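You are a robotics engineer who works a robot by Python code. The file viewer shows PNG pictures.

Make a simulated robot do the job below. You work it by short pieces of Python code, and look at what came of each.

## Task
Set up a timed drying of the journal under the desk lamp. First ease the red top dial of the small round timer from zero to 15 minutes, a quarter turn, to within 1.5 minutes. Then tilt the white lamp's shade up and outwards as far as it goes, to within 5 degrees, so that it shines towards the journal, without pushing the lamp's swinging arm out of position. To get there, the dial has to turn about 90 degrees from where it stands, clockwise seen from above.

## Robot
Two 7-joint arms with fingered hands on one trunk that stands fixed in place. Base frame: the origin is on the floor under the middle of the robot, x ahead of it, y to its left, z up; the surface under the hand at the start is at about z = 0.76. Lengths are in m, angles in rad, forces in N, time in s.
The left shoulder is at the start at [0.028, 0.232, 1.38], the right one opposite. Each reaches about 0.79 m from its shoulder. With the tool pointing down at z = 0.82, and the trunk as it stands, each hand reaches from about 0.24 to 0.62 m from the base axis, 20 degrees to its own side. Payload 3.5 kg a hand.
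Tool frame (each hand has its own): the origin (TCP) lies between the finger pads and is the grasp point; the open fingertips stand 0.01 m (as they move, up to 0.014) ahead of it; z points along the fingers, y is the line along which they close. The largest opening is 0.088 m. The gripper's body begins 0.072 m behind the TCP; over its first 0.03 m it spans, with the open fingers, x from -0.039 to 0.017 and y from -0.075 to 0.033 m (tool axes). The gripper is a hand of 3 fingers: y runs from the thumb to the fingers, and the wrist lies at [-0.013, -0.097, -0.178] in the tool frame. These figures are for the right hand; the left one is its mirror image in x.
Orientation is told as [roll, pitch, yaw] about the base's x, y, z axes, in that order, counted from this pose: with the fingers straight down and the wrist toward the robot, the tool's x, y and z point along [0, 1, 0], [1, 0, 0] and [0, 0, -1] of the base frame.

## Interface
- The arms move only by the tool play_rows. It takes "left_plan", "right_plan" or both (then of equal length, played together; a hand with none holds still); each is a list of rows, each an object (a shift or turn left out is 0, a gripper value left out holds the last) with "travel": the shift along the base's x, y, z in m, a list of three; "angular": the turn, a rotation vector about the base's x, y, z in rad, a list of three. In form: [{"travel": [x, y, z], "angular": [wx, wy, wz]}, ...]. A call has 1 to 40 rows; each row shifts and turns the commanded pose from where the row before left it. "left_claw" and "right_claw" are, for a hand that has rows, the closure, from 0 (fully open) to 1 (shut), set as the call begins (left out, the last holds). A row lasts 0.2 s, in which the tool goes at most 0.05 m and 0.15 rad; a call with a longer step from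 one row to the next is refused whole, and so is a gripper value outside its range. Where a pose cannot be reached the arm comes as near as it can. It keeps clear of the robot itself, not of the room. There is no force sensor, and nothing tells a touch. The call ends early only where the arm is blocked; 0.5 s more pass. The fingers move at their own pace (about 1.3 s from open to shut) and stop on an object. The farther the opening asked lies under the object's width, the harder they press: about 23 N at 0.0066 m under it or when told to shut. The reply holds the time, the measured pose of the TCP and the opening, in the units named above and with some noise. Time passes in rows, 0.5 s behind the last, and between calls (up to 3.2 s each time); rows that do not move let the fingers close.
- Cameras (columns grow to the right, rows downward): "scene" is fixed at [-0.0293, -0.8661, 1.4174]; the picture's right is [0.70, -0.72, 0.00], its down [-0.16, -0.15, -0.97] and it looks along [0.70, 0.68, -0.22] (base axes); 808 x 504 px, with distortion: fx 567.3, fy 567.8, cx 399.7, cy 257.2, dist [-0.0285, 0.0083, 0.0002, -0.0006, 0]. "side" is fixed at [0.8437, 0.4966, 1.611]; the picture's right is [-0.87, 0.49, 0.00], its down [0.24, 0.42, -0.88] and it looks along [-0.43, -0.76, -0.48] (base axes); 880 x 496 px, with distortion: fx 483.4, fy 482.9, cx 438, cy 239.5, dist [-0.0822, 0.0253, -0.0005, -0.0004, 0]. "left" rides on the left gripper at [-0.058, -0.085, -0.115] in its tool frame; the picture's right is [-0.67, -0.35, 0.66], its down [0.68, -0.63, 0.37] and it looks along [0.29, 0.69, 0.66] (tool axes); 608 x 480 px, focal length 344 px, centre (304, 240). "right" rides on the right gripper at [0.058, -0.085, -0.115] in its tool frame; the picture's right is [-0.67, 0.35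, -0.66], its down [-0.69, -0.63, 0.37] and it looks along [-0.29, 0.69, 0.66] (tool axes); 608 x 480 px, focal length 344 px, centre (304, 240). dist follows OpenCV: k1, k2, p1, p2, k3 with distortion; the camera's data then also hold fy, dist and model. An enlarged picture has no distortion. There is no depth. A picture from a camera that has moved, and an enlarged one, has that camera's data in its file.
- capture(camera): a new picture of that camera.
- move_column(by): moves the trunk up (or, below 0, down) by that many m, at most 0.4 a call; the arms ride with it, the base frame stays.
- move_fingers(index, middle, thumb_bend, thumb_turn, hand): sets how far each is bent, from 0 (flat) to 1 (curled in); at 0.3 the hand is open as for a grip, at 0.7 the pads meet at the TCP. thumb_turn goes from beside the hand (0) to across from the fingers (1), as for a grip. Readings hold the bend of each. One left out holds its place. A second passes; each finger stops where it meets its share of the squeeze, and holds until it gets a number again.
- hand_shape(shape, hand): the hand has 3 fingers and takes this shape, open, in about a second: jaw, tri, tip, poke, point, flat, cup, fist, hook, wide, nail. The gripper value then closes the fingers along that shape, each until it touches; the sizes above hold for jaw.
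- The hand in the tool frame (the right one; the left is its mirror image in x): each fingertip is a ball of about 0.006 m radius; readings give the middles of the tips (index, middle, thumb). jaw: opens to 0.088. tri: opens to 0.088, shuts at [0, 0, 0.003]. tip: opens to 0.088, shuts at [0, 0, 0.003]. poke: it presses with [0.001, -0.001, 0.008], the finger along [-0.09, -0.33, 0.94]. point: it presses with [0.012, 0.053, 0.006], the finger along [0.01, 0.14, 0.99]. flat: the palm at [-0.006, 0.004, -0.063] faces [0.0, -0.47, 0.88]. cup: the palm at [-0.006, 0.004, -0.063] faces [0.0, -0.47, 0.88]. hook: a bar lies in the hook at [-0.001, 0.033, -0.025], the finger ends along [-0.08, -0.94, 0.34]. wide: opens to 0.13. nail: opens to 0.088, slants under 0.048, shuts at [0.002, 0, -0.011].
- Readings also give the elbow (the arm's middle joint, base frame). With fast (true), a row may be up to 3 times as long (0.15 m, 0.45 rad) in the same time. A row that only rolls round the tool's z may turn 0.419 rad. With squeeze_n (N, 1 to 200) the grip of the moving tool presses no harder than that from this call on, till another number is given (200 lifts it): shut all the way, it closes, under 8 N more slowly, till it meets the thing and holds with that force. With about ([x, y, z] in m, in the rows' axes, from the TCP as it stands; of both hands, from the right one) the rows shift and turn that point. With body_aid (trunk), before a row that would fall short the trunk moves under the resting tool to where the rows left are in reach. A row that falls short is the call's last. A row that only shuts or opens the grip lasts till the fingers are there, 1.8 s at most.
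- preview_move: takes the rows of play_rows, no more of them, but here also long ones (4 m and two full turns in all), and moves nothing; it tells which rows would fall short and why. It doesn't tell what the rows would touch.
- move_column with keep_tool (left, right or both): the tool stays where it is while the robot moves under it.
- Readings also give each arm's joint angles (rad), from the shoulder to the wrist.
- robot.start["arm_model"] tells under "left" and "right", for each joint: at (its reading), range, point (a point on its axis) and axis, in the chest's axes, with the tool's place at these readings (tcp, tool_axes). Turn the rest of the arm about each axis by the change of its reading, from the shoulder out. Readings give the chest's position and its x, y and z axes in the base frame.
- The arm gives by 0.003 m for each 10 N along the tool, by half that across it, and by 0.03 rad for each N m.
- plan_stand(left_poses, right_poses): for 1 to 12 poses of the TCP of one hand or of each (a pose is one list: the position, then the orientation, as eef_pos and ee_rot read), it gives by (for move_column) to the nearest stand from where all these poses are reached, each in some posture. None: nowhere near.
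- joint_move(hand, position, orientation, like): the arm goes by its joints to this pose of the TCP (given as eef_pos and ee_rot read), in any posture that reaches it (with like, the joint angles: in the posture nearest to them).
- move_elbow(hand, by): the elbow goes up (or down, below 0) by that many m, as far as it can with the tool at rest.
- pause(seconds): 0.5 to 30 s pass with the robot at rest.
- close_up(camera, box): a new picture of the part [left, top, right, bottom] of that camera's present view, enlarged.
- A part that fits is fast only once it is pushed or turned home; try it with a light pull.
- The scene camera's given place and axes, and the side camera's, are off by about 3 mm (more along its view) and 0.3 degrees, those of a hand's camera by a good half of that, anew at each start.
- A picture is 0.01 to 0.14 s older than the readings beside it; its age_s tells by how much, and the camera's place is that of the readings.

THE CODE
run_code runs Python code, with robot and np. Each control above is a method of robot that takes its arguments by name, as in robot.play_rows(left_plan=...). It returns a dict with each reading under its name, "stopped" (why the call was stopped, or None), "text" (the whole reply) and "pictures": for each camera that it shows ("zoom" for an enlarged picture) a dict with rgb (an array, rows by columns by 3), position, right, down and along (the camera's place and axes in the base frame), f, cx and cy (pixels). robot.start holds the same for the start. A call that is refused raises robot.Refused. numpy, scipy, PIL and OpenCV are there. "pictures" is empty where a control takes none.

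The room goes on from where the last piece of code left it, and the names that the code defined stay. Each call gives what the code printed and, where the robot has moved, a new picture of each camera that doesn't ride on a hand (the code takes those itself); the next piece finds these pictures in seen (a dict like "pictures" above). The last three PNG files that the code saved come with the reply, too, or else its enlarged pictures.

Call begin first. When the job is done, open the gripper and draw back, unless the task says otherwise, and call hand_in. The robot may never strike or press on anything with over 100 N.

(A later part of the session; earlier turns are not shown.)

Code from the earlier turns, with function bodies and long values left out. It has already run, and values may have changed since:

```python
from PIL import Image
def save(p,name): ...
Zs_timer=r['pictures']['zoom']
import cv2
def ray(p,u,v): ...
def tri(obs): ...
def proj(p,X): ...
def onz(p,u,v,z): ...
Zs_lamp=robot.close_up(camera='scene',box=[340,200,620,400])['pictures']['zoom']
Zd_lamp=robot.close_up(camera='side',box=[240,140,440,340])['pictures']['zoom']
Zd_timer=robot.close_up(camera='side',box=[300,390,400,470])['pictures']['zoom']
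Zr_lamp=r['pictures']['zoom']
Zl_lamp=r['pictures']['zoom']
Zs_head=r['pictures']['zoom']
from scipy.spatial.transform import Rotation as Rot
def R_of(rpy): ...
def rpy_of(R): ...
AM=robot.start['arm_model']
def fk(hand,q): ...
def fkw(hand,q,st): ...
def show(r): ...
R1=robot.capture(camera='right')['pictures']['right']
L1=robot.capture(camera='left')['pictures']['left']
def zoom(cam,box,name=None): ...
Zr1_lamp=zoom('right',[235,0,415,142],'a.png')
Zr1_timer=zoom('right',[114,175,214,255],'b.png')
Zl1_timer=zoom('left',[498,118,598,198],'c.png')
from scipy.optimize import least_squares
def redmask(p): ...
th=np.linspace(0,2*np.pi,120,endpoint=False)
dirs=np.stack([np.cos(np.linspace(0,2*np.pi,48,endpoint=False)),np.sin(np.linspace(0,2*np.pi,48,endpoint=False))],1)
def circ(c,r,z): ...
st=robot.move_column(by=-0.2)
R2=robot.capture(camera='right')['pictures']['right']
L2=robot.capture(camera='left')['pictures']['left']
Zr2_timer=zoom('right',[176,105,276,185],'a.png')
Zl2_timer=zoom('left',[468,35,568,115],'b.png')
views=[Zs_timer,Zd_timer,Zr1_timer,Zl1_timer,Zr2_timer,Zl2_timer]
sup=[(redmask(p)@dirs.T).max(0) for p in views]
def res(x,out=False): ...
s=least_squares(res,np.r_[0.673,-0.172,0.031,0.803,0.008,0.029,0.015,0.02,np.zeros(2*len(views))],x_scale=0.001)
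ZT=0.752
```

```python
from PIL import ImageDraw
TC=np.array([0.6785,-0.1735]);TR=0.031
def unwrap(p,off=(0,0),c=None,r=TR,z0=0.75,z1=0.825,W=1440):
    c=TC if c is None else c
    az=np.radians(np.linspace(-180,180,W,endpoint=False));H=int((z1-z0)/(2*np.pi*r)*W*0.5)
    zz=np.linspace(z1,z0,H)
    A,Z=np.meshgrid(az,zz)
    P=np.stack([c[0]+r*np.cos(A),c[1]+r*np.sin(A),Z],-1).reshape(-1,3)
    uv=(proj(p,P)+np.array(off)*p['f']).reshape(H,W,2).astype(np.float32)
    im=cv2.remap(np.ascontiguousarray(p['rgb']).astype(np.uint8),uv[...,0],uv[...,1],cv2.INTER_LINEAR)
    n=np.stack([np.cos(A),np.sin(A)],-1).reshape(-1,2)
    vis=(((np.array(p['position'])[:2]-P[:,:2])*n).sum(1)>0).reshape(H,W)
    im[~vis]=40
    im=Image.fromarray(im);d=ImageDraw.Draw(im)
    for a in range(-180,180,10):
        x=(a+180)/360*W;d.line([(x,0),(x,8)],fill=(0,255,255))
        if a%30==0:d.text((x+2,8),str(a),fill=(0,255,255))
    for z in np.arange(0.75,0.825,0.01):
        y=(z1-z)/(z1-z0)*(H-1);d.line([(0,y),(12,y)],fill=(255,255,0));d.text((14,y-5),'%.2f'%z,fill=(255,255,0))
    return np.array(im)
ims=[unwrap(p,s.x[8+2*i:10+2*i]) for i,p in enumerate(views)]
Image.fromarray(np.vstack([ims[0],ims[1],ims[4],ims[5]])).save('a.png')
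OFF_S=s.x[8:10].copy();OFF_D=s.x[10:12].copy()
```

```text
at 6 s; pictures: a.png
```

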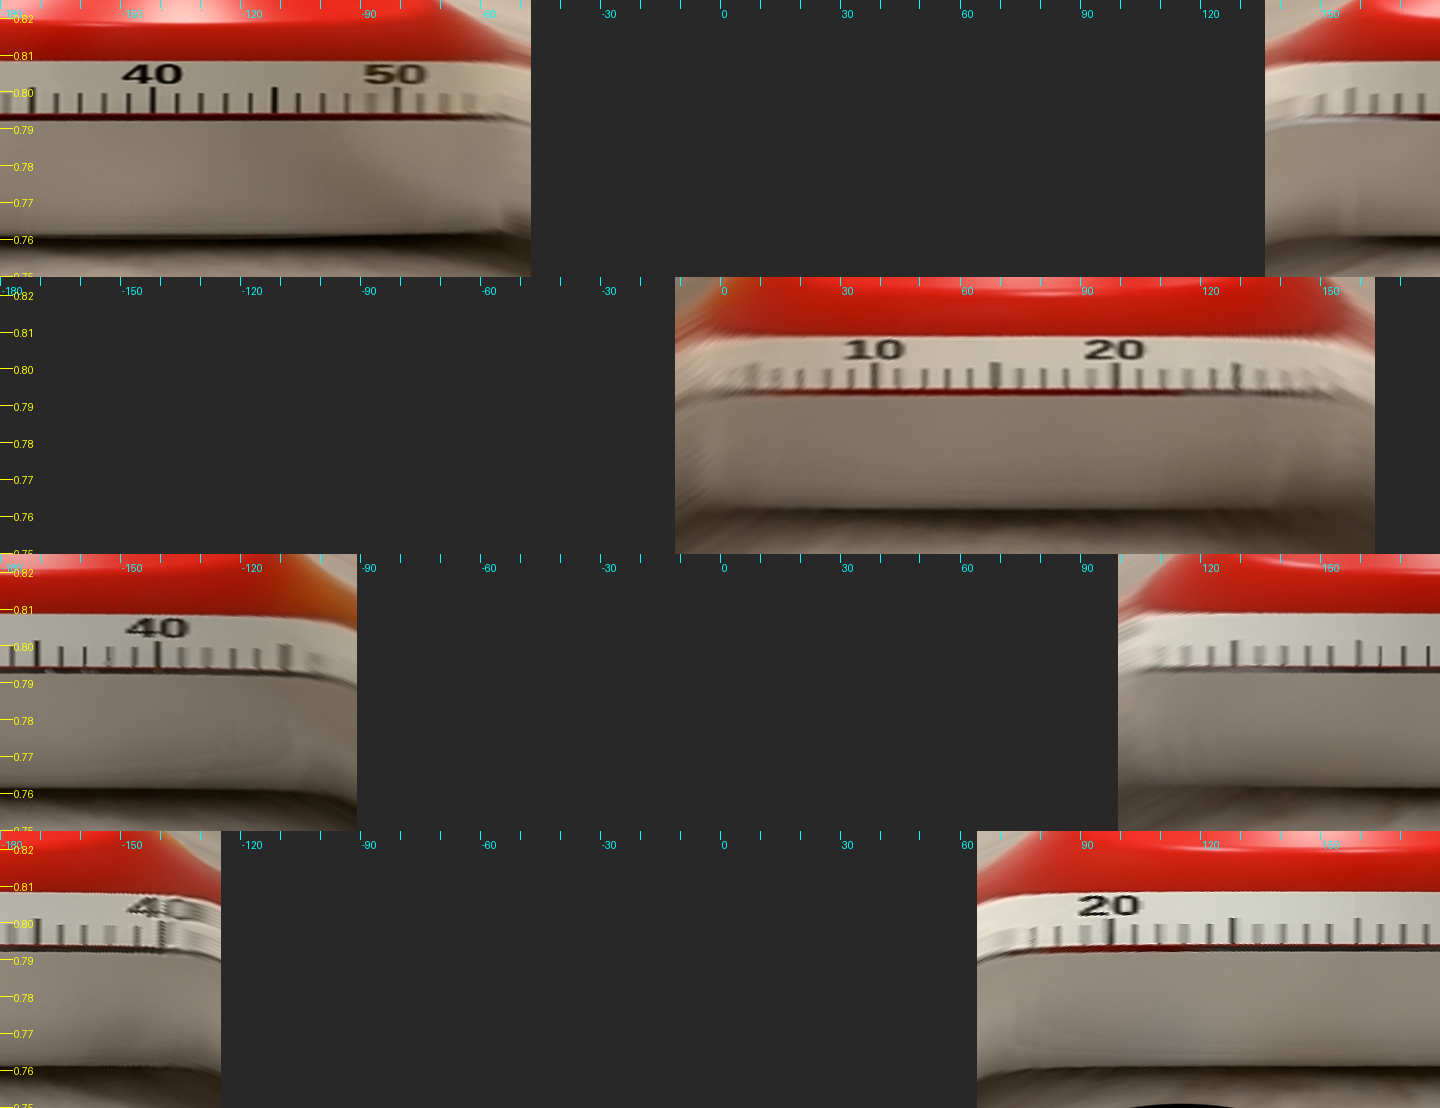

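```python
import time
from scipy.optimize import minimize
ZT=0.758
def rodr(a,t):
    K=np.array([[0,-a[2],a[1]],[a[2],0,-a[0]],[-a[1],a[0],0]]);return np.eye(3)+np.sin(t)*K+(1-np.cos(t))*K@K
AMn={h:dict(p=np.array(AM[h]['point']),a=np.array(AM[h]['axis'])/np.linalg.norm(AM[h]['axis'],axis=1)[:,None],at=np.array(AM[h]['at']),tcp=np.array(AM[h]['tcp']),ta=np.array(AM[h]['tool_axes']).T,rg=np.array(AM[h]['range'])) for h in('left','right')}
def fk2(hand,q,st):
    m=AMn[hand];R=np.array(st['chest axes']).T;t=np.array(st['chest position'],float);pts=[];axs=[]
    for i in range(7):
        p=m['p'][i];a=m['a'][i];pts.append(R@p+t);axs.append(R@a)
        Ri=rodr(a,q[i]-m['at'][i]);t=t+R@(p-Ri@p);R=R@Ri
    return R@m['tcp']+t,R@m['ta'],np.array(pts),np.array(axs)
def ik(hand,p,R,q0,st,it=80,margin=0.03):
    q=np.array(q0,float);rg=AMn[hand]['rg']
    for _ in range(it):
        pp,RR,pts,axs=fk2(hand,q,st)
        e=np.r_[p-pp,0.25*Rot.from_matrix(R@RR.T).as_rotvec()]
        if np.linalg.norm(e)<2e-4:break
        J=np.vstack([np.cross(axs,pp-pts).T,0.25*axs.T])
        act=np.ones(7)
        for k in range(2):
            Ja=J*act;dq=Ja.T@np.linalg.solve(Ja@Ja.T+4e-4*np.eye(6),e)
            bad=((q<=rg[:,0]+margin+1e-6)&(dq<0))|((q>=rg[:,1]-margin-1e-6)&(dq>0))
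            if not bad.any():break
            act[bad]=0
        n=np.abs(dq).max()
        if n>0.3:dq*=0.3/n
        q=np.clip(q+dq,rg[:,0]+margin,rg[:,1]-margin)
    return q,np.linalg.norm(e)
def seg(a,b,n=8): return np.linspace(a,b,n)
def dseg(P,a,b):
    a=np.array(a,float);b=np.array(b,float);t=np.clip((P-a)@(b-a)/((b-a)@(b-a)),0,1);return np.linalg.norm(P-a-t[:,None]*(b-a),axis=1)
def arm_spheres(hand,q,st):
    p,R,pts,axs=fk2(hand,q,st);sx=1 if hand=='right' else -1
    T=lambda v:p+R@(np.array(v)*[sx,1,1])
    S=[];r=[]
    def add(a,b,rad,n):
        for x in seg(a,b,n):S.append(x);r.append(rad)
    add(pts[1],pts[3],0.065,6);add(pts[3],pts[5],0.06,6);add(pts[5],pts[6],0.058,2)
    add(T([-0.013,-0.097,-0.178]),T([-0.01,-0.06,-0.125]),0.05,2)
    add(T([-0.01,-0.045,-0.1]),T([-0.005,0.0,-0.075]),0.032,3)
    add(T([0,0.01,-0.07]),T([0,0.05,-0.035]),0.02,3);add(T([0,0.05,-0.035]),T([0,0.05,0]),0.014,3)
    add(T([0,-0.05,-0.07]),T([0,-0.05,0]),0.014,4)
    add(T([0.058,-0.085,-0.115]),T([0.062,-0.1,-0.13]),0.028,2)
    return np.array(S),np.array(r)
OBS={'bottle':([0.836,-0.187,0.78],[0.836,-0.187,0.93],0.036),
 'timer':([*TC,0.77],[*TC,0.80],0.036),
 'sponge':([0.74,-0.262,0.77],[0.78,-0.315,0.77],0.042),
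 'gun':([0.46,-0.34,0.78],[0.62,-0.52,0.78],0.03),
 'shade':([0.665,-0.195,1.17],[0.665,-0.196,1.175],0.09),
 'cap':([0.665,-0.2,1.2],[0.665,-0.2,1.24],0.035),
 'uarm':([0.678,-0.24,1.235],[0.648,-0.52,1.258],0.025),
 'larm':([0.648,-0.52,1.258],[0.63,-0.65,0.8],0.035),
 'glue':([0.875,-0.45,0.76],[0.875,-0.45,0.85],0.02),
 'spray':([1.12,0.13,0.78],[1.12,0.13,0.92],0.06)}
nedge=np.array([0.71,-0.705,0])
def clear(hand,q,st,skip=()):
    S,r=arm_spheres(hand,q,st);o={}
    for k,(a,b,rad) in OBS.items():
        if k not in skip:o[k]=(dseg(S,a,b)-r-rad).min()
    dd=np.minimum((S-np.array([0.655,0.067,0]))@nedge,0);dz=np.maximum(S[:,2]-(ZT+0.012),0)
    o['desk']=(np.hypot(dd,dz)-r).min()
    return o
CAMP=np.array([0.058,-0.085,-0.115]);CAMR=np.array([[-0.67,0.35,-0.66],[-0.69,-0.63,0.37],[-0.29,0.69,0.66]])
def campose(hand,p,R):
    if hand=='right': return p+R@CAMP,R@CAMR[0],R@CAMR[1],R@CAMR[2]
    return p+R@(CAMP*[-1,1,1]),R@np.array([-0.67,-0.35,0.66]),R@np.array([0.68,-0.63,0.37]),R@np.array([0.29,0.69,0.66])
az0=np.radians(-21.5);nP=np.array([np.cos(az0),np.sin(az0),0]);PP=np.r_[TC,0.788]+TR*nP
def viewcost(q,hand):
    p,R,_,_=fk2(hand,q,st);c,ri,do,al=campose(hand,p,R);d=PP-c;dist=np.linalg.norm(d)
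    cosv=-(d/dist)@nP;z=d@al
    u=304+344*(d@ri)/max(z,0.02);v=240+344*(d@do)/max(z,0.02)
    if hand=='left':u=608-u
    pen=sum(max(0,x)**2 for x in[(50-u)/100,(u-520)/100,(50-v)/100,(v-130-max(0,(260-u))*1.2)/100])
    cl=min(clear(hand,q,st).values())
    return -cosv+0.3*dist+pen+400*max(0,0.04-cl)**2+0.003*np.sum((q-np.array(st[hand+'_joint angles']))**2),(cosv,dist,u,v,cl)
rng=np.random.default_rng(0);best={}
t0=time.time()
for hand in('left','right'):
    rg=AMn[hand]['rg'];out=[]
    for k in range(10):
        q0=np.array(st[hand+'_joint angles'])+rng.normal(0,0.6,7);q0[3]=0.6;q0[0]=2;q0[1]=0.3
        q0=np.clip(q0,rg[:,0]+0.1,rg[:,1]-0.1)
        o=minimize(lambda q:viewcost(q,hand)[0],q0,method='L-BFGS-B',bounds=[(a+0.15,b-0.15) for a,b in rg],options=dict(maxiter=40))
        out.append((o.fun,o.x))
    out.sort(key=lambda x:x[0]);best[hand]=out
    for f,q in out[:4]:
        p,R,pts,_=fk2(hand,q,st);print(hand,round(f,3),np.round(viewcost(q,hand)[1],3),'q',q.round(2),'p',p.round(3),'rpy',rpy_of(R).round(2),'cam',campose(hand,p,R)[0].round(3))
print(time.time()-t0)
```

```text
left -0.069 [1.52000e-01 2.07000e-01 5.03776e+02 5.56480e+01 3.90000e-02] q [ 1.95  0.12 -0.39  0.28  2.66 -1.23  2.3 ] p [ 0.757 -0.174  0.932] rpy [ 2.62  0.71 -1.92] cam [ 0.801 -0.032  0.89 ]
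left 0.04 [7.70000e-02 3.22000e-01 5.20067e+02 1.25689e+02 3.90000e-02] q [ 1.96  0.29 -0.5   0.23  2.71 -1.13  2.4 ] p [ 0.84  -0.06   0.937] rpy [ 2.45  0.7  -1.78] cam [0.842 0.088 0.895]
left 0.052 [1.60000e-01 2.05000e-01 5.25226e+02 6.70970e+01 3.90000e-02] q [ 2.17 -0.01  2.41  0.18  2.28  1.41 -1.79] p [ 0.754 -0.191  0.934] rpy [ 2.7   0.82 -1.84] cam [ 0.798 -0.045  0.908]
left 0.1 [-1.20000e-02  2.39000e-01  4.76230e+01  3.87207e+02  3.90000e-02] q [ 2.35  0.19 -1.61  0.23  2.48 -1.79  1.97] p [ 0.733 -0.062  0.849] rpy [-0.28  0.55  0.71] cam [ 0.744 -0.084  1.001]
right -0.52 [6.72000e-01 2.20000e-01 3.80219e+02 5.01830e+01 3.50000e-02] q [ 2.11  0.98 -2.33  0.61 -1.57 -1.93  2.81] p [ 0.778 -0.231  0.907] rpy [-2.03  0.5   2.22] cam [ 0.791 -0.376  0.857]
right -0.347 [4.54000e-01 2.72000e-01 4.57150e+01 3.89979e+02 3.70000e-02] q [ 2.12  0.84 -0.77  0.18  2.15 -2.5   2.07] p [ 0.714 -0.337  0.857] rpy [-0.    0.81 -1.25] cam [ 0.778 -0.343  0.998]
right -0.103 [3.40000e-01 2.18000e-01 5.25855e+02 6.76750e+01 2.10000e-02] q [ 2.16  0.43 -0.87  0.2   2.46 -2.23  2.85] p [ 0.74  -0.038  0.849] rpy [-0.44  1.06 -2.06] cam [ 0.816 -0.111  0.962]
right -0.045 [2.21000e-01 2.15000e-01 5.23019e+02 1.01449e+02 2.50000e-02] q [ 2.06  0.5  -0.7   0.42  2.64 -2.55  2.85] p [ 0.697 -0.048  0.854] rpy [-0.45  1.15 -1.69] cam [ 0.793 -0.096  0.964]
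18.950010776519775
at 6 s; pictures: none, as the robot has not moved
```

```python
hand='right';rg=AMn[hand]['rg']
for q4min in (0.45,0.7):
    bnds=[(a+0.15,b-0.15) for a,b in rg];bnds[3]=(q4min,2.3)
    o=minimize(lambda q:viewcost(q,hand)[0],np.array([2.12,0.84,-0.77,q4min,2.15,-2.5,2.07]),method='L-BFGS-B',bounds=bnds,options=dict(maxiter=150))
    q=o.x;p,R,pts,_=fk2(hand,q,st);print(hand,round(o.fun,3),np.round(viewcost(q,hand)[1],3),'q',q.round(2),'p',p.round(3),'rpy',rpy_of(R).round(2),'cam',campose(hand,p,R)[0].round(3),pts.round(3),{k:round(v,3) for k,v in clear(hand,q,st).items()})
def pose(hand,s=None):
    s=st if s is None else s
    return np.array(s[hand+'_eef_pos'],float),R_of(s[hand+'_ee_rot'])
def rows_to(p0,R0,p1,R1,v=0.03,w=0.1,n=None):
    rv=Rot.from_matrix(R1@R0.T).as_rotvec();d=np.array(p1)-p0
    if n is None:n=int(max(1,np.ceil(np.linalg.norm(d)/v),np.ceil(np.linalg.norm(rv)/w)))
    return [dict(travel=(d/n).tolist(),angular=(rv/n).tolist()) for _ in range(n)]
def path_rows(hand,wps,v=0.03,w=0.1,start=None):
    p,R=pose(hand) if start is None else start;rows=[]
    for p1,R1 in wps:
        rows+=rows_to(p,R,p1,R1,v,w);p,R=np.array(p1,float),R1
    return rows
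def sim(hand,rows,skip=(),q0=None,start=None,s=None):
    s=st if s is None else s
    p,R=pose(hand,s) if start is None else start;q=np.array(s[hand+'_joint angles']) if q0 is None else q0;mc={};me=0
    for r in rows:
        p=p+r.get('travel',[0,0,0]);R=Rot.from_rotvec(r.get('angular',[0,0,0])).as_matrix()@R
        q,e=ik(hand,p,R,q,s);me=max(me,e)
        for k,v in clear(hand,q,s,skip).items():mc[k]=min(mc.get(k,9),v)
    print(len(rows),'rows; err',round(me,4),'q',q.round(2),{k:round(float(v),3) for k,v in mc.items() if v<0.12})
    return q
```

```text
right -0.391 [4.80000e-01 2.28000e-01 4.78460e+01 3.87551e+02 3.70000e-02] q [ 2.15  0.86 -1.29  0.45  2.71 -2.71  2.59] p [ 0.699 -0.3    0.85 ] rpy [-0.27  0.64 -1.53] cam [ 0.785 -0.286  0.978] [[ 0.145 -0.173  0.9  ]
 [ 0.173 -0.231  0.919]
 [ 0.255 -0.265  0.937]
 [ 0.456 -0.316  0.983]
 [ 0.547 -0.339  1.004]
 [ 0.736 -0.325  1.048]
 [ 0.724 -0.327  0.995]] {'bottle': np.float64(0.057), 'timer': np.float64(0.07), 'sponge': np.float64(0.038), 'gun': np.float64(0.109), 'shade': np.float64(0.037), 'cap': np.float64(0.111), 'uarm': np.float64(0.118), 'larm': np.float64(0.158), 'glue': np.float64(0.147), 'spray': np.float64(0.443), 'desk': np.float64(0.037)}
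right 0.105 [3.07000e-01 2.23000e-01 4.21170e+01 3.53827e+02 1.10000e-02] q [ 2.01  0.87 -0.8   0.7   2.06 -2.49  2.  ] p [ 0.726 -0.29   0.857] rpy [-0.03  0.52 -0.86] cam [ 0.76  -0.237  0.998] [[ 0.145 -0.173  0.9  ]
 [ 0.173 -0.232  0.916]
 [ 0.255 -0.269  0.925]
 [ 0.455 -0.332  0.958]
 [ 0.547 -0.339  0.985]
 [ 0.722 -0.298  1.06 ]
 [ 0.726 -0.305  1.005]] {'bottle': np.float64(0.049), 'timer': np.float64(0.069), 'sponge': np.float64(0.011), 'gun': np.float64(0.084), 'shade': np.float64(0.011), 'cap': np.float64(0.086), 'uarm': np.float64(0.101), 'larm': np.float64(0.172), 'glue': np.float64(0.118), 'spray': np.float64(0.431), 'desk': np.float64(0.048)}
at 6 s; pictures: none, as the robot has not moved
```

```python
W1=(np.array([0.53,-0.29,0.87]),R_of([0,0.25,-0.5]))
W2=(np.array([0.685,-0.335,0.86]),R_of([-0.12,0.8,-1.35]))
rows=path_rows('right',[W1,W2]);q=sim('right',rows);print(viewcost(q,'right'))
print(robot.preview_move(right_plan=rows)['text'])
rows=path_rows('right',[W1])
st=robot.play_rows(right_plan=rows);show(st)
R3=robot.capture(camera='right')['pictures']['right'];save(R3,'a.png')
```

```text
17 rows; err 0.0001 q [ 2.2   1.1  -1.58  0.67  2.83 -2.35  2.22] {'bottle': 0.117, 'timer': 0.106, 'sponge': 0.06, 'gun': 0.084, 'shade': 0.03, 'cap': 0.1, 'uarm': 0.097, 'larm': 0.09, 'desk': 0.04}
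(np.float64(-0.10760991359764127), (np.float64(0.3932158635537286), np.float64(0.2622216250720843), np.float64(5.623243709795531), np.float64(350.43655092144917), np.float64(0.04009157385168506)))
every row is in reach
right fingertips at the last pose, as now bent (base frame): [[0.699, -0.366, 0.823], [0.685, -0.37, 0.823], [0.679, -0.301, 0.896]]
t 8.5
stopped None
left_eef_pos [0.4225, 0.0853, 1.06]
left_ee_rot [-0.001, -0.001, 0.003]
right_eef_pos [0.5327, -0.2901, 0.871]
right_ee_rot [-0.002, 0.256, -0.496]
left_grip_width 0.0877
right_grip_width 0.0878
left_joint angles [2.981, 1.19, -1.356, 1.99, 2.728, -2.196, 2.231]
right_joint angles [2.334, 1.681, -1.436, 2.093, 2.286, -2.005, 2.061]
left_elbow [0.3132, 0.3736, 1.1535]
right_elbow [0.2923, -0.489, 1.0231]
chest position [0.1134, -0.0005, 0.9157]
chest axes [[0.885, 0.0003, -0.4657], [0.0, 1.0, 0.0007], [0.4657, -0.0006, 0.885]]
trunk travel left (down, up) [-0.025, 0.43]
at 9 s; pictures: scene, side, a.png
```

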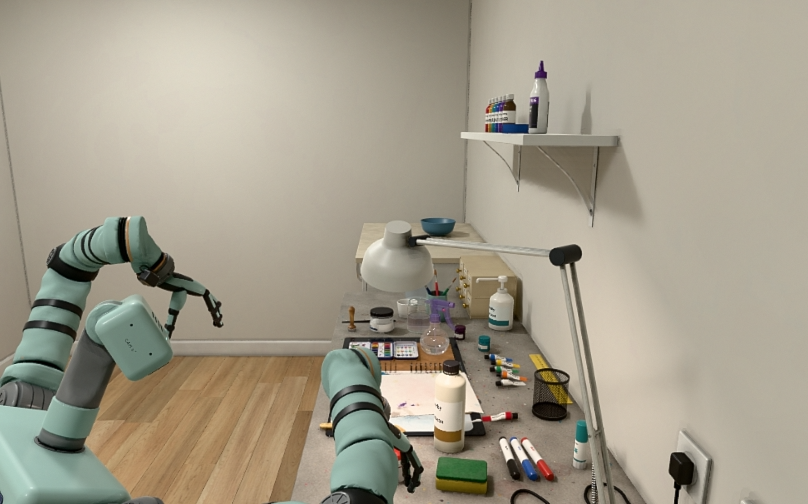

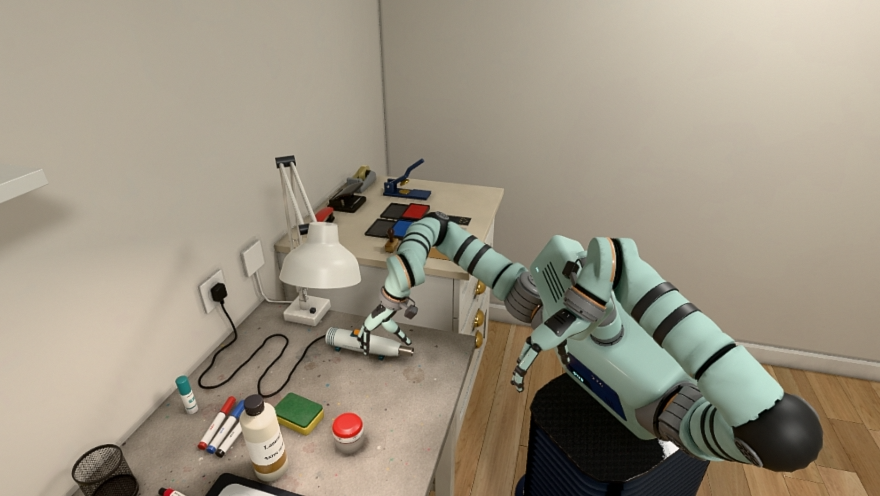

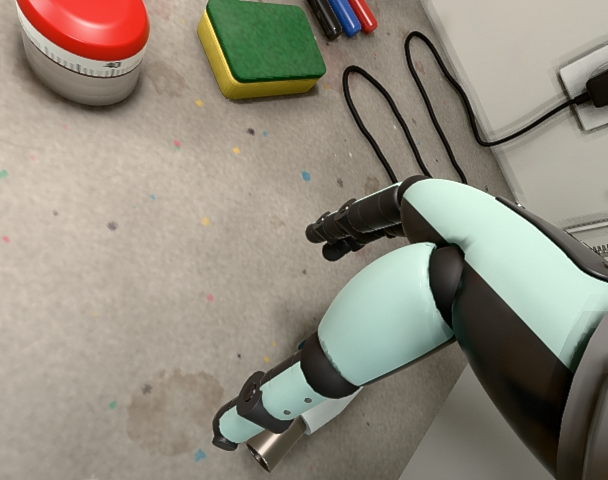

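```python
W2=(np.array([0.695,-0.325,0.855]),R_of([-0.1,0.85,-1.35]))
rows=path_rows('right',[W2],v=0.02,w=0.08);q=sim('right',rows);print(np.round(viewcost(q,'right')[1],3))
print(robot.preview_move(right_plan=rows)['text'])
st=robot.play_rows(right_plan=rows[:len(rows)*2//3]);show(st)
print({k:round(float(v),3) for k,v in clear('right',st['right_joint angles'],st).items()})
R4=robot.capture(camera='right')['pictures']['right'];save(R4,'a.png')
```

```text
13 rows; err 0.0001 q [ 2.17  1.07 -1.5   0.61  2.83 -2.36  2.23] {'bottle': 0.109, 'timer': 0.097, 'sponge': 0.044, 'gun': 0.088, 'shade': 0.029, 'cap': 0.099, 'uarm': 0.099, 'larm': 0.094, 'desk': 0.033}
[4.30000e-01 2.59000e-01 4.51040e+01 3.52152e+02 3.30000e-02]
every row is in reach
right fingertips at the last pose, as now bent (base frame): [[0.706, -0.354, 0.816], [0.692, -0.358, 0.816], [0.687, -0.292, 0.892]]
t 10.7
stopped None
left_eef_pos [0.422, 0.0852, 1.0602]
left_ee_rot [-0.001, -0.002, 0.003]
right_eef_pos [0.6311, -0.3128, 0.861]
right_ee_rot [0.02, 0.634, -0.973]
left_grip_width 0.0877
right_grip_width 0.0878
left_joint angles [2.983, 1.19, -1.356, 1.99, 2.73, -2.196, 2.231]
right_joint angles [2.267, 1.401, -1.546, 1.368, 2.569, -2.08, 2.149]
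left_elbow [0.3092, 0.3721, 1.155]
right_elbow [0.3666, -0.4426, 1.0201]
chest position [0.1135, -0.0006, 0.9158]
chest axes [[0.8849, 0.0004, -0.4657], [0.0, 1.0, 0.0008], [0.4657, -0.0007, 0.8849]]
trunk travel left (down, up) [-0.025, 0.43]
{'bottle': 0.137, 'timer': 0.107, 'sponge': 0.08, 'gun': 0.107, 'shade': 0.035, 'cap': 0.105, 'uarm': 0.097, 'larm': 0.121, 'glue': 0.189, 'spray': 0.522, 'desk': 0.05}
at 11 s; pictures: scene, side, a.png
```

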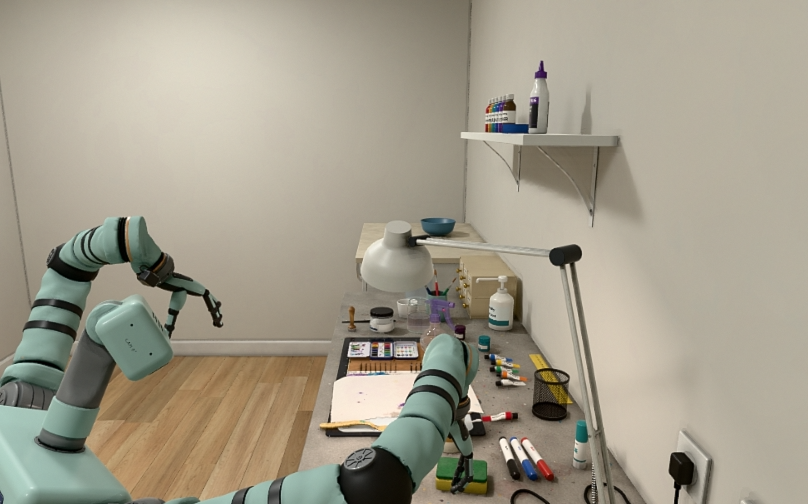

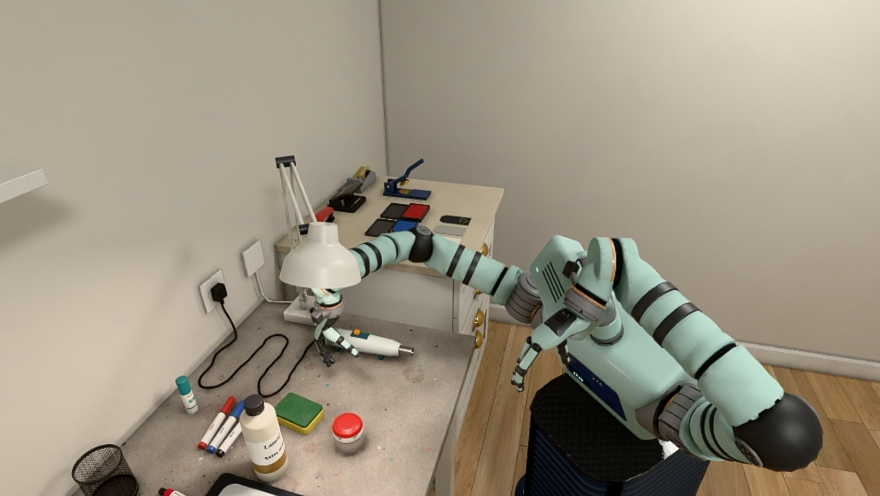

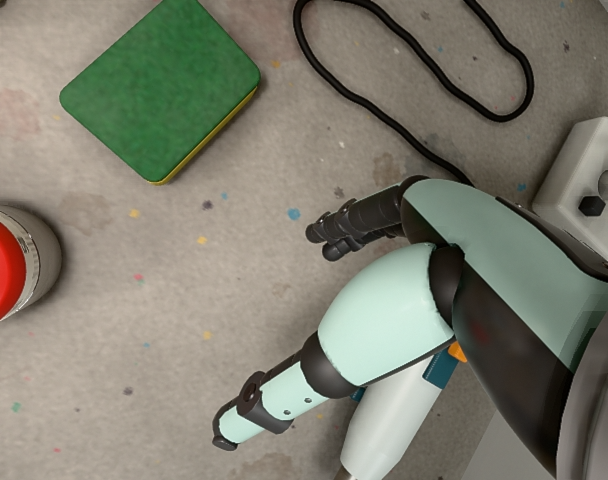

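```python
rows=path_rows('right',[W2],v=0.02,w=0.08)
st=robot.play_rows(right_plan=rows);show(st)
R5=robot.capture(camera='right')['pictures']['right'];save(R5,'a.png')
def zoom_at(cam,p,X,half,name=None):
    u,v=proj(p,X)[0];H,W=p['rgb'].shape[:2];hw=half;hh=half*H/W
    l=np.clip(u-hw,0,W-2*hw);t=np.clip(v-hh,0,H-2*hh)
    return zoom(cam,[l,t,l+2*hw,t+2*hh],name)
Z5=zoom_at('right',R5,[*TC,0.795],90,'b.png')
Image.fromarray(unwrap(Z5)).save('c.png')
```

```text
t 12.8
stopped None
left_eef_pos [0.4224, 0.0853, 1.0599]
left_ee_rot [-0.001, -0.001, 0.003]
right_eef_pos [0.6948, -0.3248, 0.8558]
right_ee_rot [-0.1, 0.851, -1.35]
left_grip_width 0.0877
right_grip_width 0.0878
left_joint angles [2.979, 1.189, -1.344, 1.986, 2.74, -2.211, 2.243]
right_joint angles [2.183, 1.084, -1.508, 0.642, 2.841, -2.358, 2.25]
left_elbow [0.314, 0.3739, 1.1518]
right_elbow [0.4328, -0.3753, 0.9959]
chest position [0.1156, -0.0001, 0.9149]
chest axes [[0.8834, 0.0003, -0.4686], [0.0, 1.0, 0.0007], [0.4686, -0.0006, 0.8834]]
trunk travel left (down, up) [-0.025, 0.43]
at 13 s; pictures: scene, side, a.png, b.png, c.png
```

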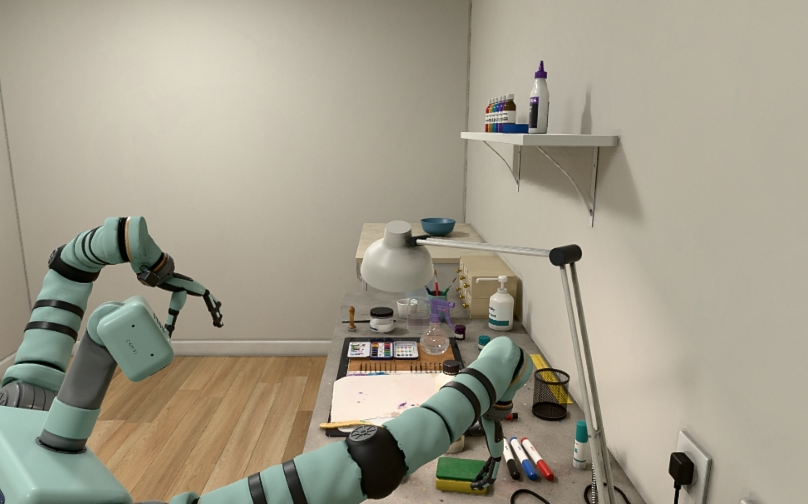

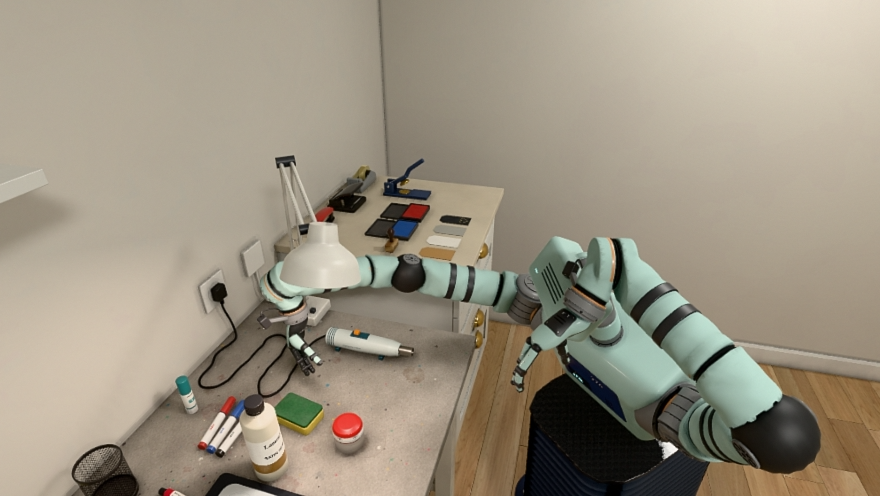

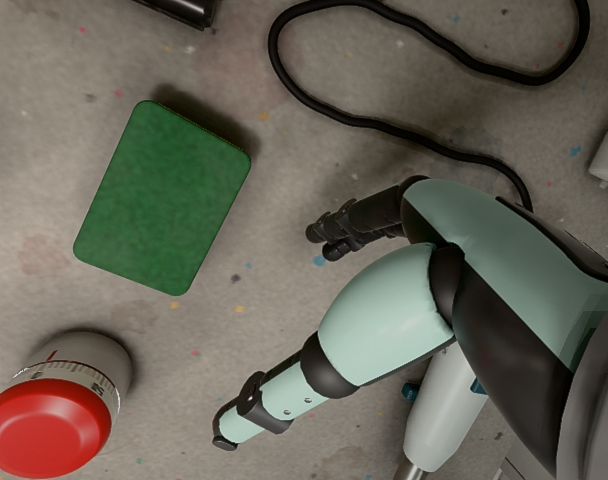

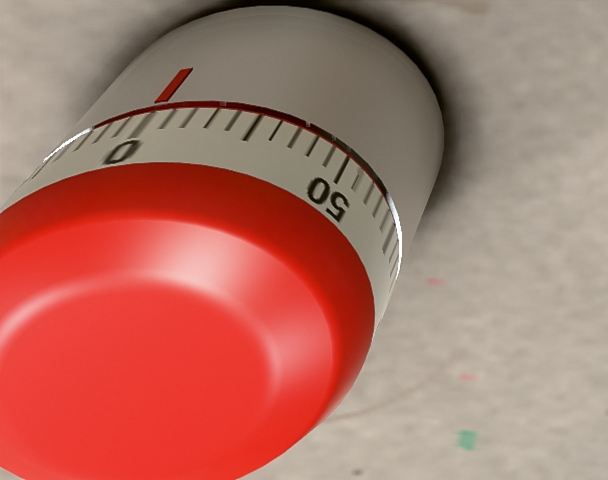

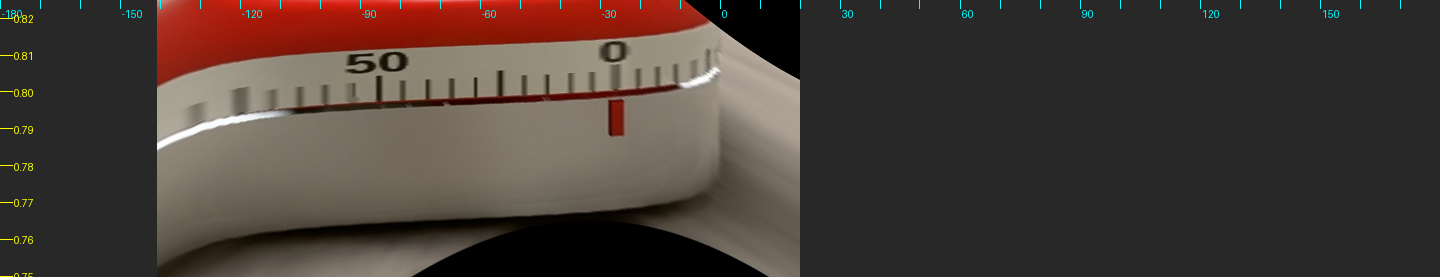

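```python
def adj(p,x):
    Rc=np.array([p['right'],p['down'],p['along']],float).T
    Rn=Rc@Rot.from_rotvec(x[:3]).as_matrix();q=dict(p)
    q['position']=np.array(p['position'])+Rc@x[3:6];q['right'],q['down'],q['along']=Rn.T
    return q
def supp(p):
    h=redmask(p);H,W=p['rgb'].shape[:2];D=h@dirs.T;i=D.argmax(0);pt=h[i]
    ok=(pt[:,0]>4)&(pt[:,0]<W-5)&(pt[:,1]>4)&(pt[:,1]<H-5)
    return D.max(0)+0.5,ok
TV=[('scene',Zs_timer),('side',Zd_timer),('right',Zr1_timer),('left',Zl1_timer),('right',Zr2_timer),('left',Zl2_timer),('right',R3),('right',R5)]
cams=['scene','side','right','left']
def fit_timer(TV):
    SP=[supp(p) for c,p in TV]
    def res(x):
        cx,cy,r,za,h1,r1,h2,r2=x[:8];co={c:x[8+6*i:14+6*i] for i,c in enumerate(cams)}
        P=np.vstack([circ((cx,cy),r,za),circ((cx,cy),r1,za+h1),circ((cx,cy),r2,za+h2)]);e=[]
        for j,((c,p),(sv,ok)) in enumerate(zip(TV,SP)):
            o=x[32+3*j:35+3*j]
            uv=proj(adj(p,co[c]),P+o);e.append((((uv@dirs.T).max(0)-sv)/p['f']/0.0008/3)[ok]);e.append(o/0.0008)
        for c in cams:
            k=1 if c in('scene','side') else 0.6
            e.append(co[c]/(k*np.array([0.005,0.005,0.005,0.003,0.003,0.005])))
        e.append([(r1-0.029)/0.002,(r2-0.02)/0.002,(h1-0.008)/0.002,(h2-0.014)/0.002])
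        return np.concatenate(e)
    s=least_squares(res,np.r_[0.678,-0.173,0.031,0.809,0.008,0.029,0.014,0.02,np.zeros(24+3*len(TV))],x_scale=0.001)
    print(s.x[:8].round(4).tolist(),s.cost);print(s.x[8:32].reshape(4,6).round(4));print(s.x[32:].reshape(-1,3).round(4))
    return s.x
xx=fit_timer(TV)
for y0 in (70,55,45,30):
    G=lambda y,z:(np.array([xx[0],xx[1],z]),R_of([0,0,np.radians(y)]))
    rows=path_rows('right',[W1,(np.array([0.58,-0.22,0.86]),R_of([0,0,np.radians(y0)])),G(y0,0.855),G(y0,0.805),G(y0-92,0.805),G(y0-92,0.855)],v=0.05,w=0.15)
    print(y0);sim('right',rows,skip=('timer',))
```

```text
[0.6767, -0.1718, 0.0309, 0.811, 0.0066, 0.0287, 0.0131, 0.0195] 12.14062437840215
[[ 0.0047  0.0045 -0.0016  0.0015 -0.0014  0.0016]
 [-0.0001  0.0009 -0.0003  0.0003  0.      0.0002]
 [ 0.0018 -0.0026 -0.0006 -0.0002 -0.0009 -0.0004]
 [ 0.0002  0.0008 -0.0004  0.0004 -0.0005  0.0014]]
[[-0.0001  0.     -0.0001]
 [ 0.     -0.      0.    ]
 [-0.0008 -0.0003 -0.0006]
 [ 0.      0.0003 -0.0001]
 [ 0.0009 -0.0003  0.0009]
 [-0.0001 -0.0003  0.0002]
 [-0.0001  0.0002 -0.0001]
 [ 0.0002  0.0003 -0.0002]]
70
35 rows; err 0.0001 q [ 2.33  1.15 -1.54  1.71  1.84 -1.77  2.02] {'bottle': 0.054, 'sponge': 0.025, 'gun': 0.079, 'shade': 0.005, 'cap': 0.085, 'uarm': 0.1, 'larm': 0.098, 'desk': 0.021}
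55
33 rows; err 0.0001 q [ 2.37  1.06 -1.59  1.64  1.96 -1.97  2.34] {'bottle': 0.054, 'sponge': 0.017, 'gun': 0.082, 'shade': 0.005, 'cap': 0.085, 'uarm': 0.1, 'larm': 0.098, 'desk': 0.021}
45
32 rows; err 0.0001 q [ 2.39  1.01 -1.63  1.58  2.07 -2.08  2.54] {'bottle': 0.054, 'sponge': 0.014, 'gun': 0.084, 'shade': 0.005, 'cap': 0.086, 'uarm': 0.1, 'larm': 0.098, 'desk': 0.021}
30
31 rows; err 0.0001 q [ 2.43  0.92 -1.71  1.45  2.25 -2.23  2.82] {'bottle': 0.054, 'sponge': 0.014, 'gun': 0.084, 'shade': 0.006, 'cap': 0.087, 'uarm': 0.1, 'larm': 0.098, 'desk': 0.021}
at 13 s; pictures: none, as the robot has not moved
```

```python
CO={c:xx[8+6*i:14+6*i] for i,c in enumerate(cams)}
A_=lambda c,p:adj(p,CO[c])
th2=np.linspace(0,2*np.pi,720,endpoint=False)
def circ3(c,n,r):
    n=n/np.linalg.norm(n);a=np.cross(n,[1,0,0]);a/=np.linalg.norm(a);b=np.cross(n,a)
    return c+r*(np.outer(np.cos(th2),a)+np.outer(np.sin(th2),b))
def dcurve(uv,pts):
    out=[]
    cen=uv.mean(0)
    for p in np.array(pts,float):
        i=np.argmin(((uv-p)**2).sum(1));t=uv[(i+1)%len(uv)]-uv[i-1];n=np.array([-t[1],t[0]])/np.linalg.norm(t)
        if n@(uv[i]-cen)<0:n=-n
        out.append(n@(p-uv[i]))
    return np.array(out)
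rimobs=[('scene',Zs_head,[(140,355),(335,465),(532,355),(200,430),(460,442)]),('side',Zd_lamp,[(293,343),(494,347),(395,367)]),('right',Zr1_lamp,[(52,180),(75,315),(150,412),(70,90)]),('left',Zl_lamp,[(76,310),(130,412),(260,446),(400,415),(480,360)]),('right',Zr_lamp,[(69,195),(100,105),(100,300),(170,362)])]
capobs=[('scene',Zs_head,[(272,117),(341,83),(411,117),(341,151)]),('side',Zd_lamp,[(367,208),(436,210),(402,204),(402,214)]),('right',Zr1_lamp,[(383,110),(410,54),(476,165),(448,221)]),('left',Zl_lamp,[(250,72),(305,112),(427,38)]),('right',Zr_lamp,[(286,175),(325,126),(379,190),(338,241)])]
def res(x):
    c=x[:3];n=np.array([x[3],x[4],1]);n/=np.linalg.norm(n);e=[]
    for obs,cc,r in((capobs,c,x[5]),(rimobs,c-n*x[7],x[6])):
        P=circ3(cc,n,r)
        for cam,p,pts in obs:e.append(dcurve(proj(A_(cam,p),P),pts)/p['f']*1000)
    return np.concatenate(e)
s=least_squares(res,[0.665,-0.2,1.255,0,0,0.028,0.08,0.11],x_scale=0.01);print(s.x.round(4),s.fun.round(1))
LAMP0=s.x.copy()
print('hinge near',tri([(A_('scene',Zs_head),412,196),(A_('right',Zr_lamp),362,279),(A_('right',Zr1_lamp),447,290)]))
print('hinge far',tri([(A_('scene',Zs_head),500,178),(A_('right',Zr_lamp),406,243),(A_('side',Zd_lamp),346,223),(A_('right',Zr1_lamp),481,263)]))
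print('elbow near',tri([(A_('scene',Zs_lamp),597,144),(A_('side',Zd_lamp),328,52)]))
print('elbow far',tri([(A_('scene',Zs_lamp),645,134),(A_('side',Zd_lamp),285,57)]))
```

```text
[ 0.6636 -0.1992  1.2566 -0.2504 -0.2625  0.0222  0.0665  0.0912] [-0.5  1.   0.9 -1.   0.1  0.3 -0.3  0.3  0.4  0.3 -0.7 -0.4 -1.4  3.8
 -0.8 -4.3 -0.2  3.1  0.8 -0.7 -2.1  0.1 -2.8 -1.8 -1.6 -1.  -2.7 -1.1
  5.4 -0.1  1.4  0.   0.4  1.2  1.8  2.8 -4.1  0.1 -3.2 -1.3]
hinge near (array([ 0.6604, -0.2341,  1.2363]), [0.0005, 0.0008, 0.001])
hinge far (array([ 0.6947, -0.2381,  1.2373]), [0.0024, 0.0009, 0.0025, 0.0011])
elbow near (array([ 0.6279, -0.5187,  1.26  ]), [0.0003, 0.0003])
elbow far (array([ 0.6637, -0.5263,  1.2601]), [0.0012, 0.0012])
at 13 s; pictures: none, as the robot has not moved
```

```python
def overlay(p,curves,pts=()):
    im=Image.fromarray(np.asarray(p['rgb']).astype(np.uint8));d=ImageDraw.Draw(im)
    for P,col in curves:
        uv=proj(p,P);d.line([tuple(x) for x in uv],fill=col,width=1)
    for X in pts:
        u,v=proj(p,X)[0];d.ellipse([u-3,v-3,u+3,v+3],outline=(255,0,255))
    return im
def mosaic(ims,name,cols=2,W=700):
    ims=[im.resize((W,int(im.size[1]*W/im.size[0]))) for im in ims];H=max(i.size[1] for i in ims)
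    M=Image.new('RGB',(W*cols,H*((len(ims)+cols-1)//cols)))
    for k,im in enumerate(ims):M.paste(im,(W*(k%cols),H*(k//cols)))
    M.save(name)
x=LAMP0;c=x[:3];n=np.array([x[3],x[4],1]);n/=np.linalg.norm(n)
cur=[(circ3(c,n,x[5]),(0,255,0)),(circ3(c-n*x[7],n,x[6]),(255,0,0))]
print(circ3(c-n*x[7],n,x[6])[:,2].min(),c-n*x[7])
mosaic([overlay(A_(cam,p),cur) for cam,p,_ in rimobs],'a.png',cols=3,W=600)
```

```text
1.1482707387019477 [ 0.68507869 -0.17672489  1.17093314]
at 13 s; pictures: a.png
```

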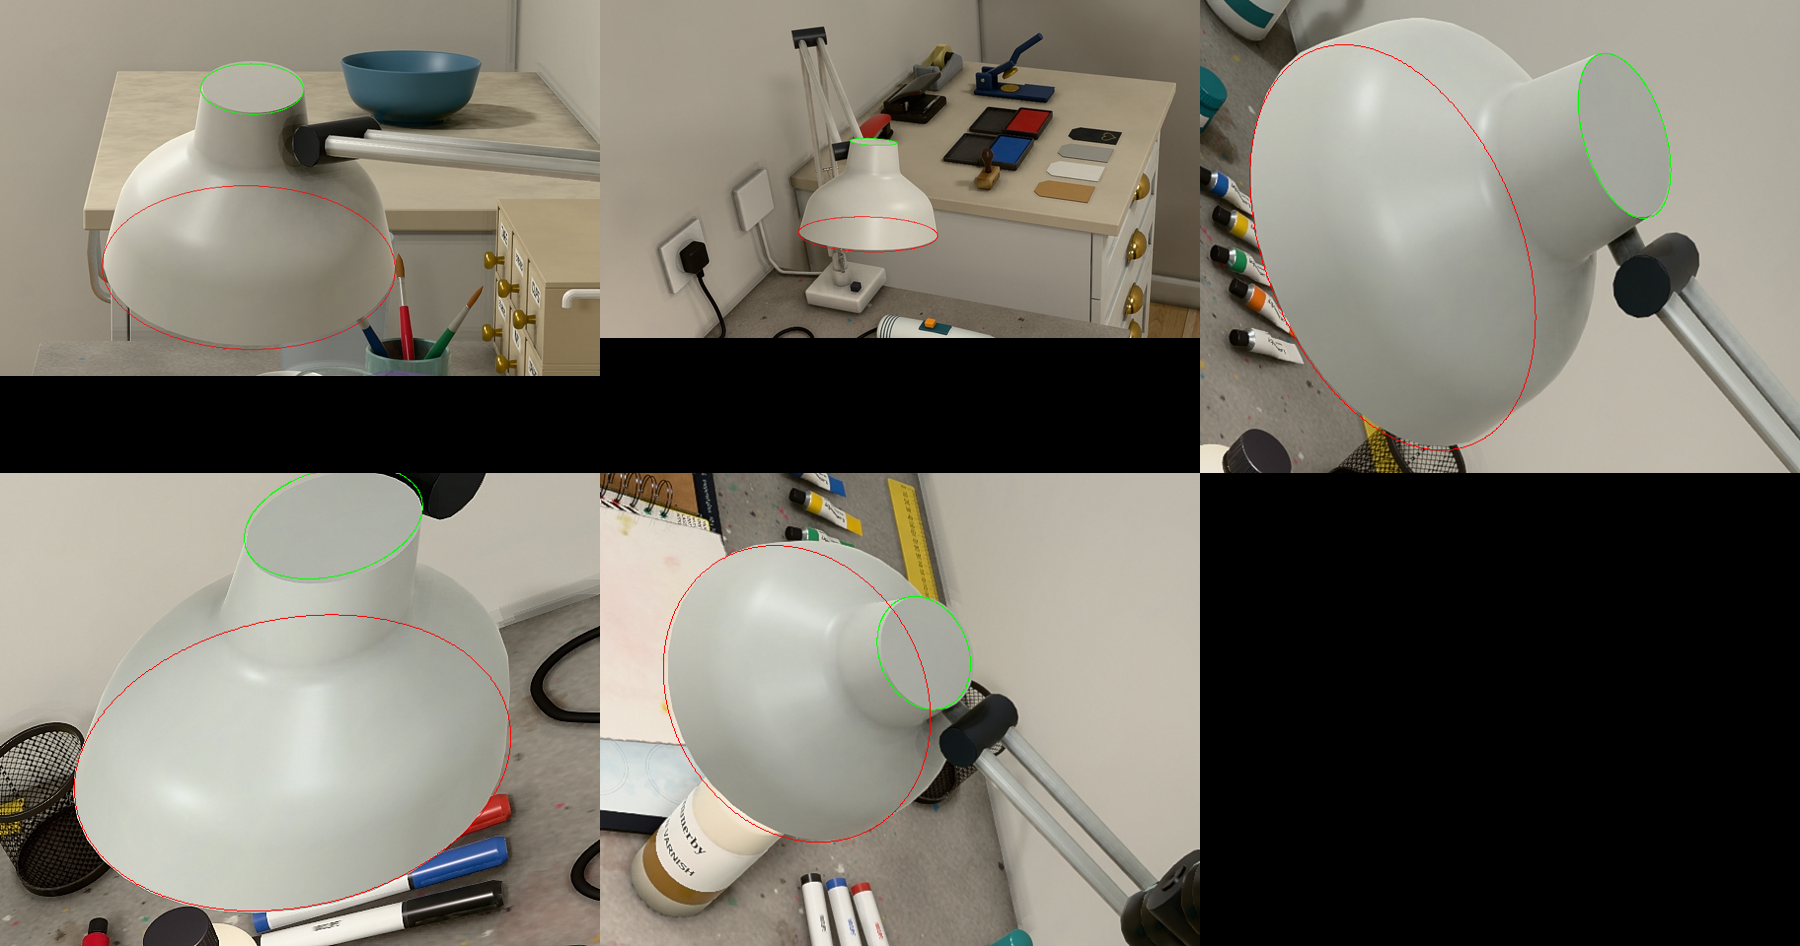

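```python
TC=xx[:2].copy();OBS['timer']=([*TC,0.77],[*TC,0.80],0.033)
OBS['shade']=([0.68,-0.182,1.2],[0.68,-0.182,1.201],0.08)
Y0=62
G=lambda y,z:(np.array([TC[0],TC[1],z]),R_of([0,0,np.radians(y)]))
def play(hand,rows,**kw):
    global st
    for i in range(0,len(rows),40):
        st=robot.play_rows(**{hand+'_plan':rows[i:i+40]},**kw)
        if st['stopped']:print('STOPPED',st['stopped']);break
    p,R=pose(hand);print('t',st['t'],hand,p.round(4),np.degrees(rpy_of(R)).round(1),'w',st[hand+'_grip_width'],'q',np.round(st[hand+'_joint angles'],2))
    return st
W1b=(np.array([0.58,-0.28,0.87]),R_of([0,0.2,-0.4]))
rows=path_rows('right',[W1b,(np.array([0.60,-0.22,0.86]),R_of([0,0,np.radians(30)])),G(Y0,0.853)],v=0.03,w=0.12)
sim('right',rows);print(robot.preview_move(right_plan=rows)['text'])
play('right',rows)
R6=robot.capture(camera='right')['pictures']['right'];save(R6,'a.png')
zoom('side',[270,300,470,470],'b.png');
```

```text
23 rows; err 0.0001 q [ 1.89  1.19 -0.97  1.43  2.3  -1.5   0.05] {'bottle': 0.088, 'timer': 0.011, 'sponge': 0.048, 'gun': 0.092, 'shade': 0.051, 'cap': 0.087, 'uarm': 0.096, 'larm': 0.098, 'desk': 0.038}
every row is in reach
right fingertips at the last pose, as now bent (base frame): [[0.696, -0.125, 0.85], [0.709, -0.131, 0.849], [0.654, -0.215, 0.85]]
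t 18.4 right [ 0.6767 -0.17    0.8527] [ 0.5 -0.6 62. ] w 0.0878 q [ 1.91  1.2  -0.99  1.44  2.31 -1.49  0.05]
at 18 s; pictures: scene, side, a.png, b.png
```

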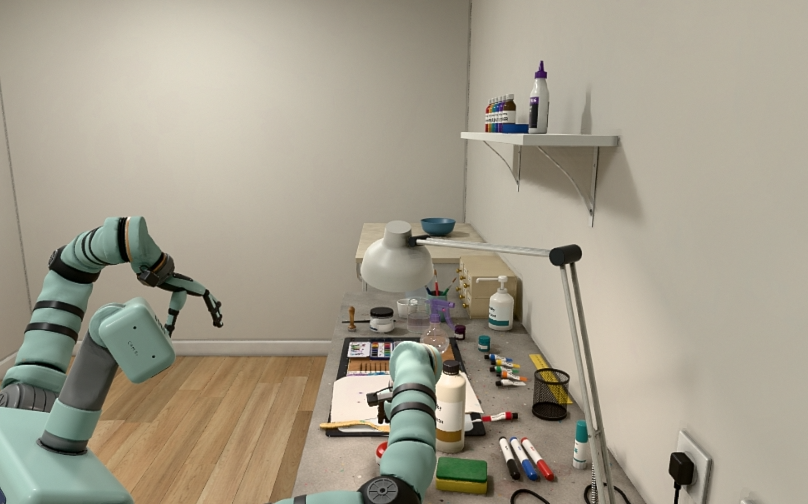

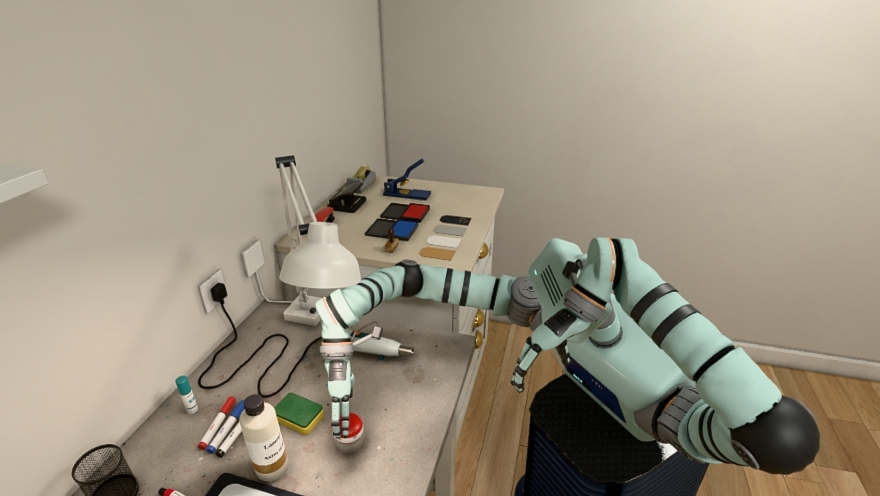

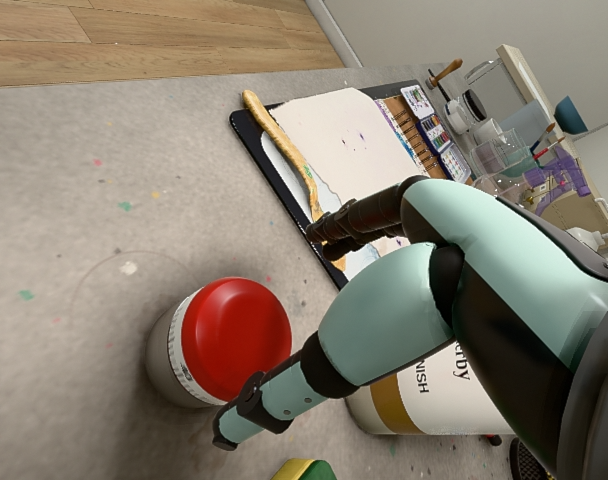

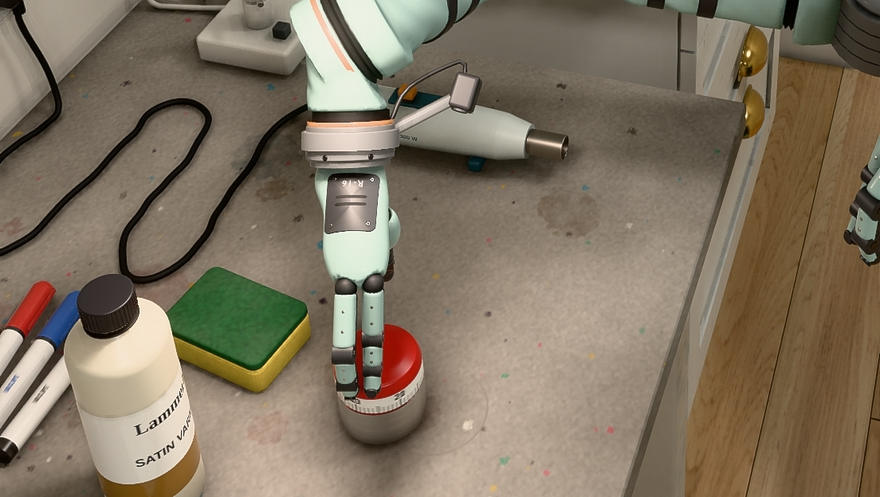

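```python
cur=[(circ(TC,0.031,0.811),(0,255,0)),(circ(TC,0.031,0.795),(0,255,0)),(circ(TC,0.0195,0.824),(0,255,0)),(circ(TC,0.031,0.762),(0,255,0))]
Z6=zoom_at('right',R6,[*TC,0.8],120)
overlay(A_('right',Z6),cur).save('a.png')
play('right',path_rows('right',[G(Y0,0.807)],v=0.008))
R7=robot.capture(camera='right')['pictures']['right']
Z7=zoom_at('right',R7,[*TC,0.8],160)
overlay(A_('right',Z7),cur).save('b.png')
zoom('side',[300,390,400,470],'c.png');
```

```text
t 20.0 right [ 0.6771 -0.1726  0.8057] [-0.3  0.2 62. ] w 0.0878 q [ 1.81  1.2  -0.98  1.5   2.22 -1.4   0.01]
at 20 s; pictures: scene, side, a.png, b.png, c.png
```

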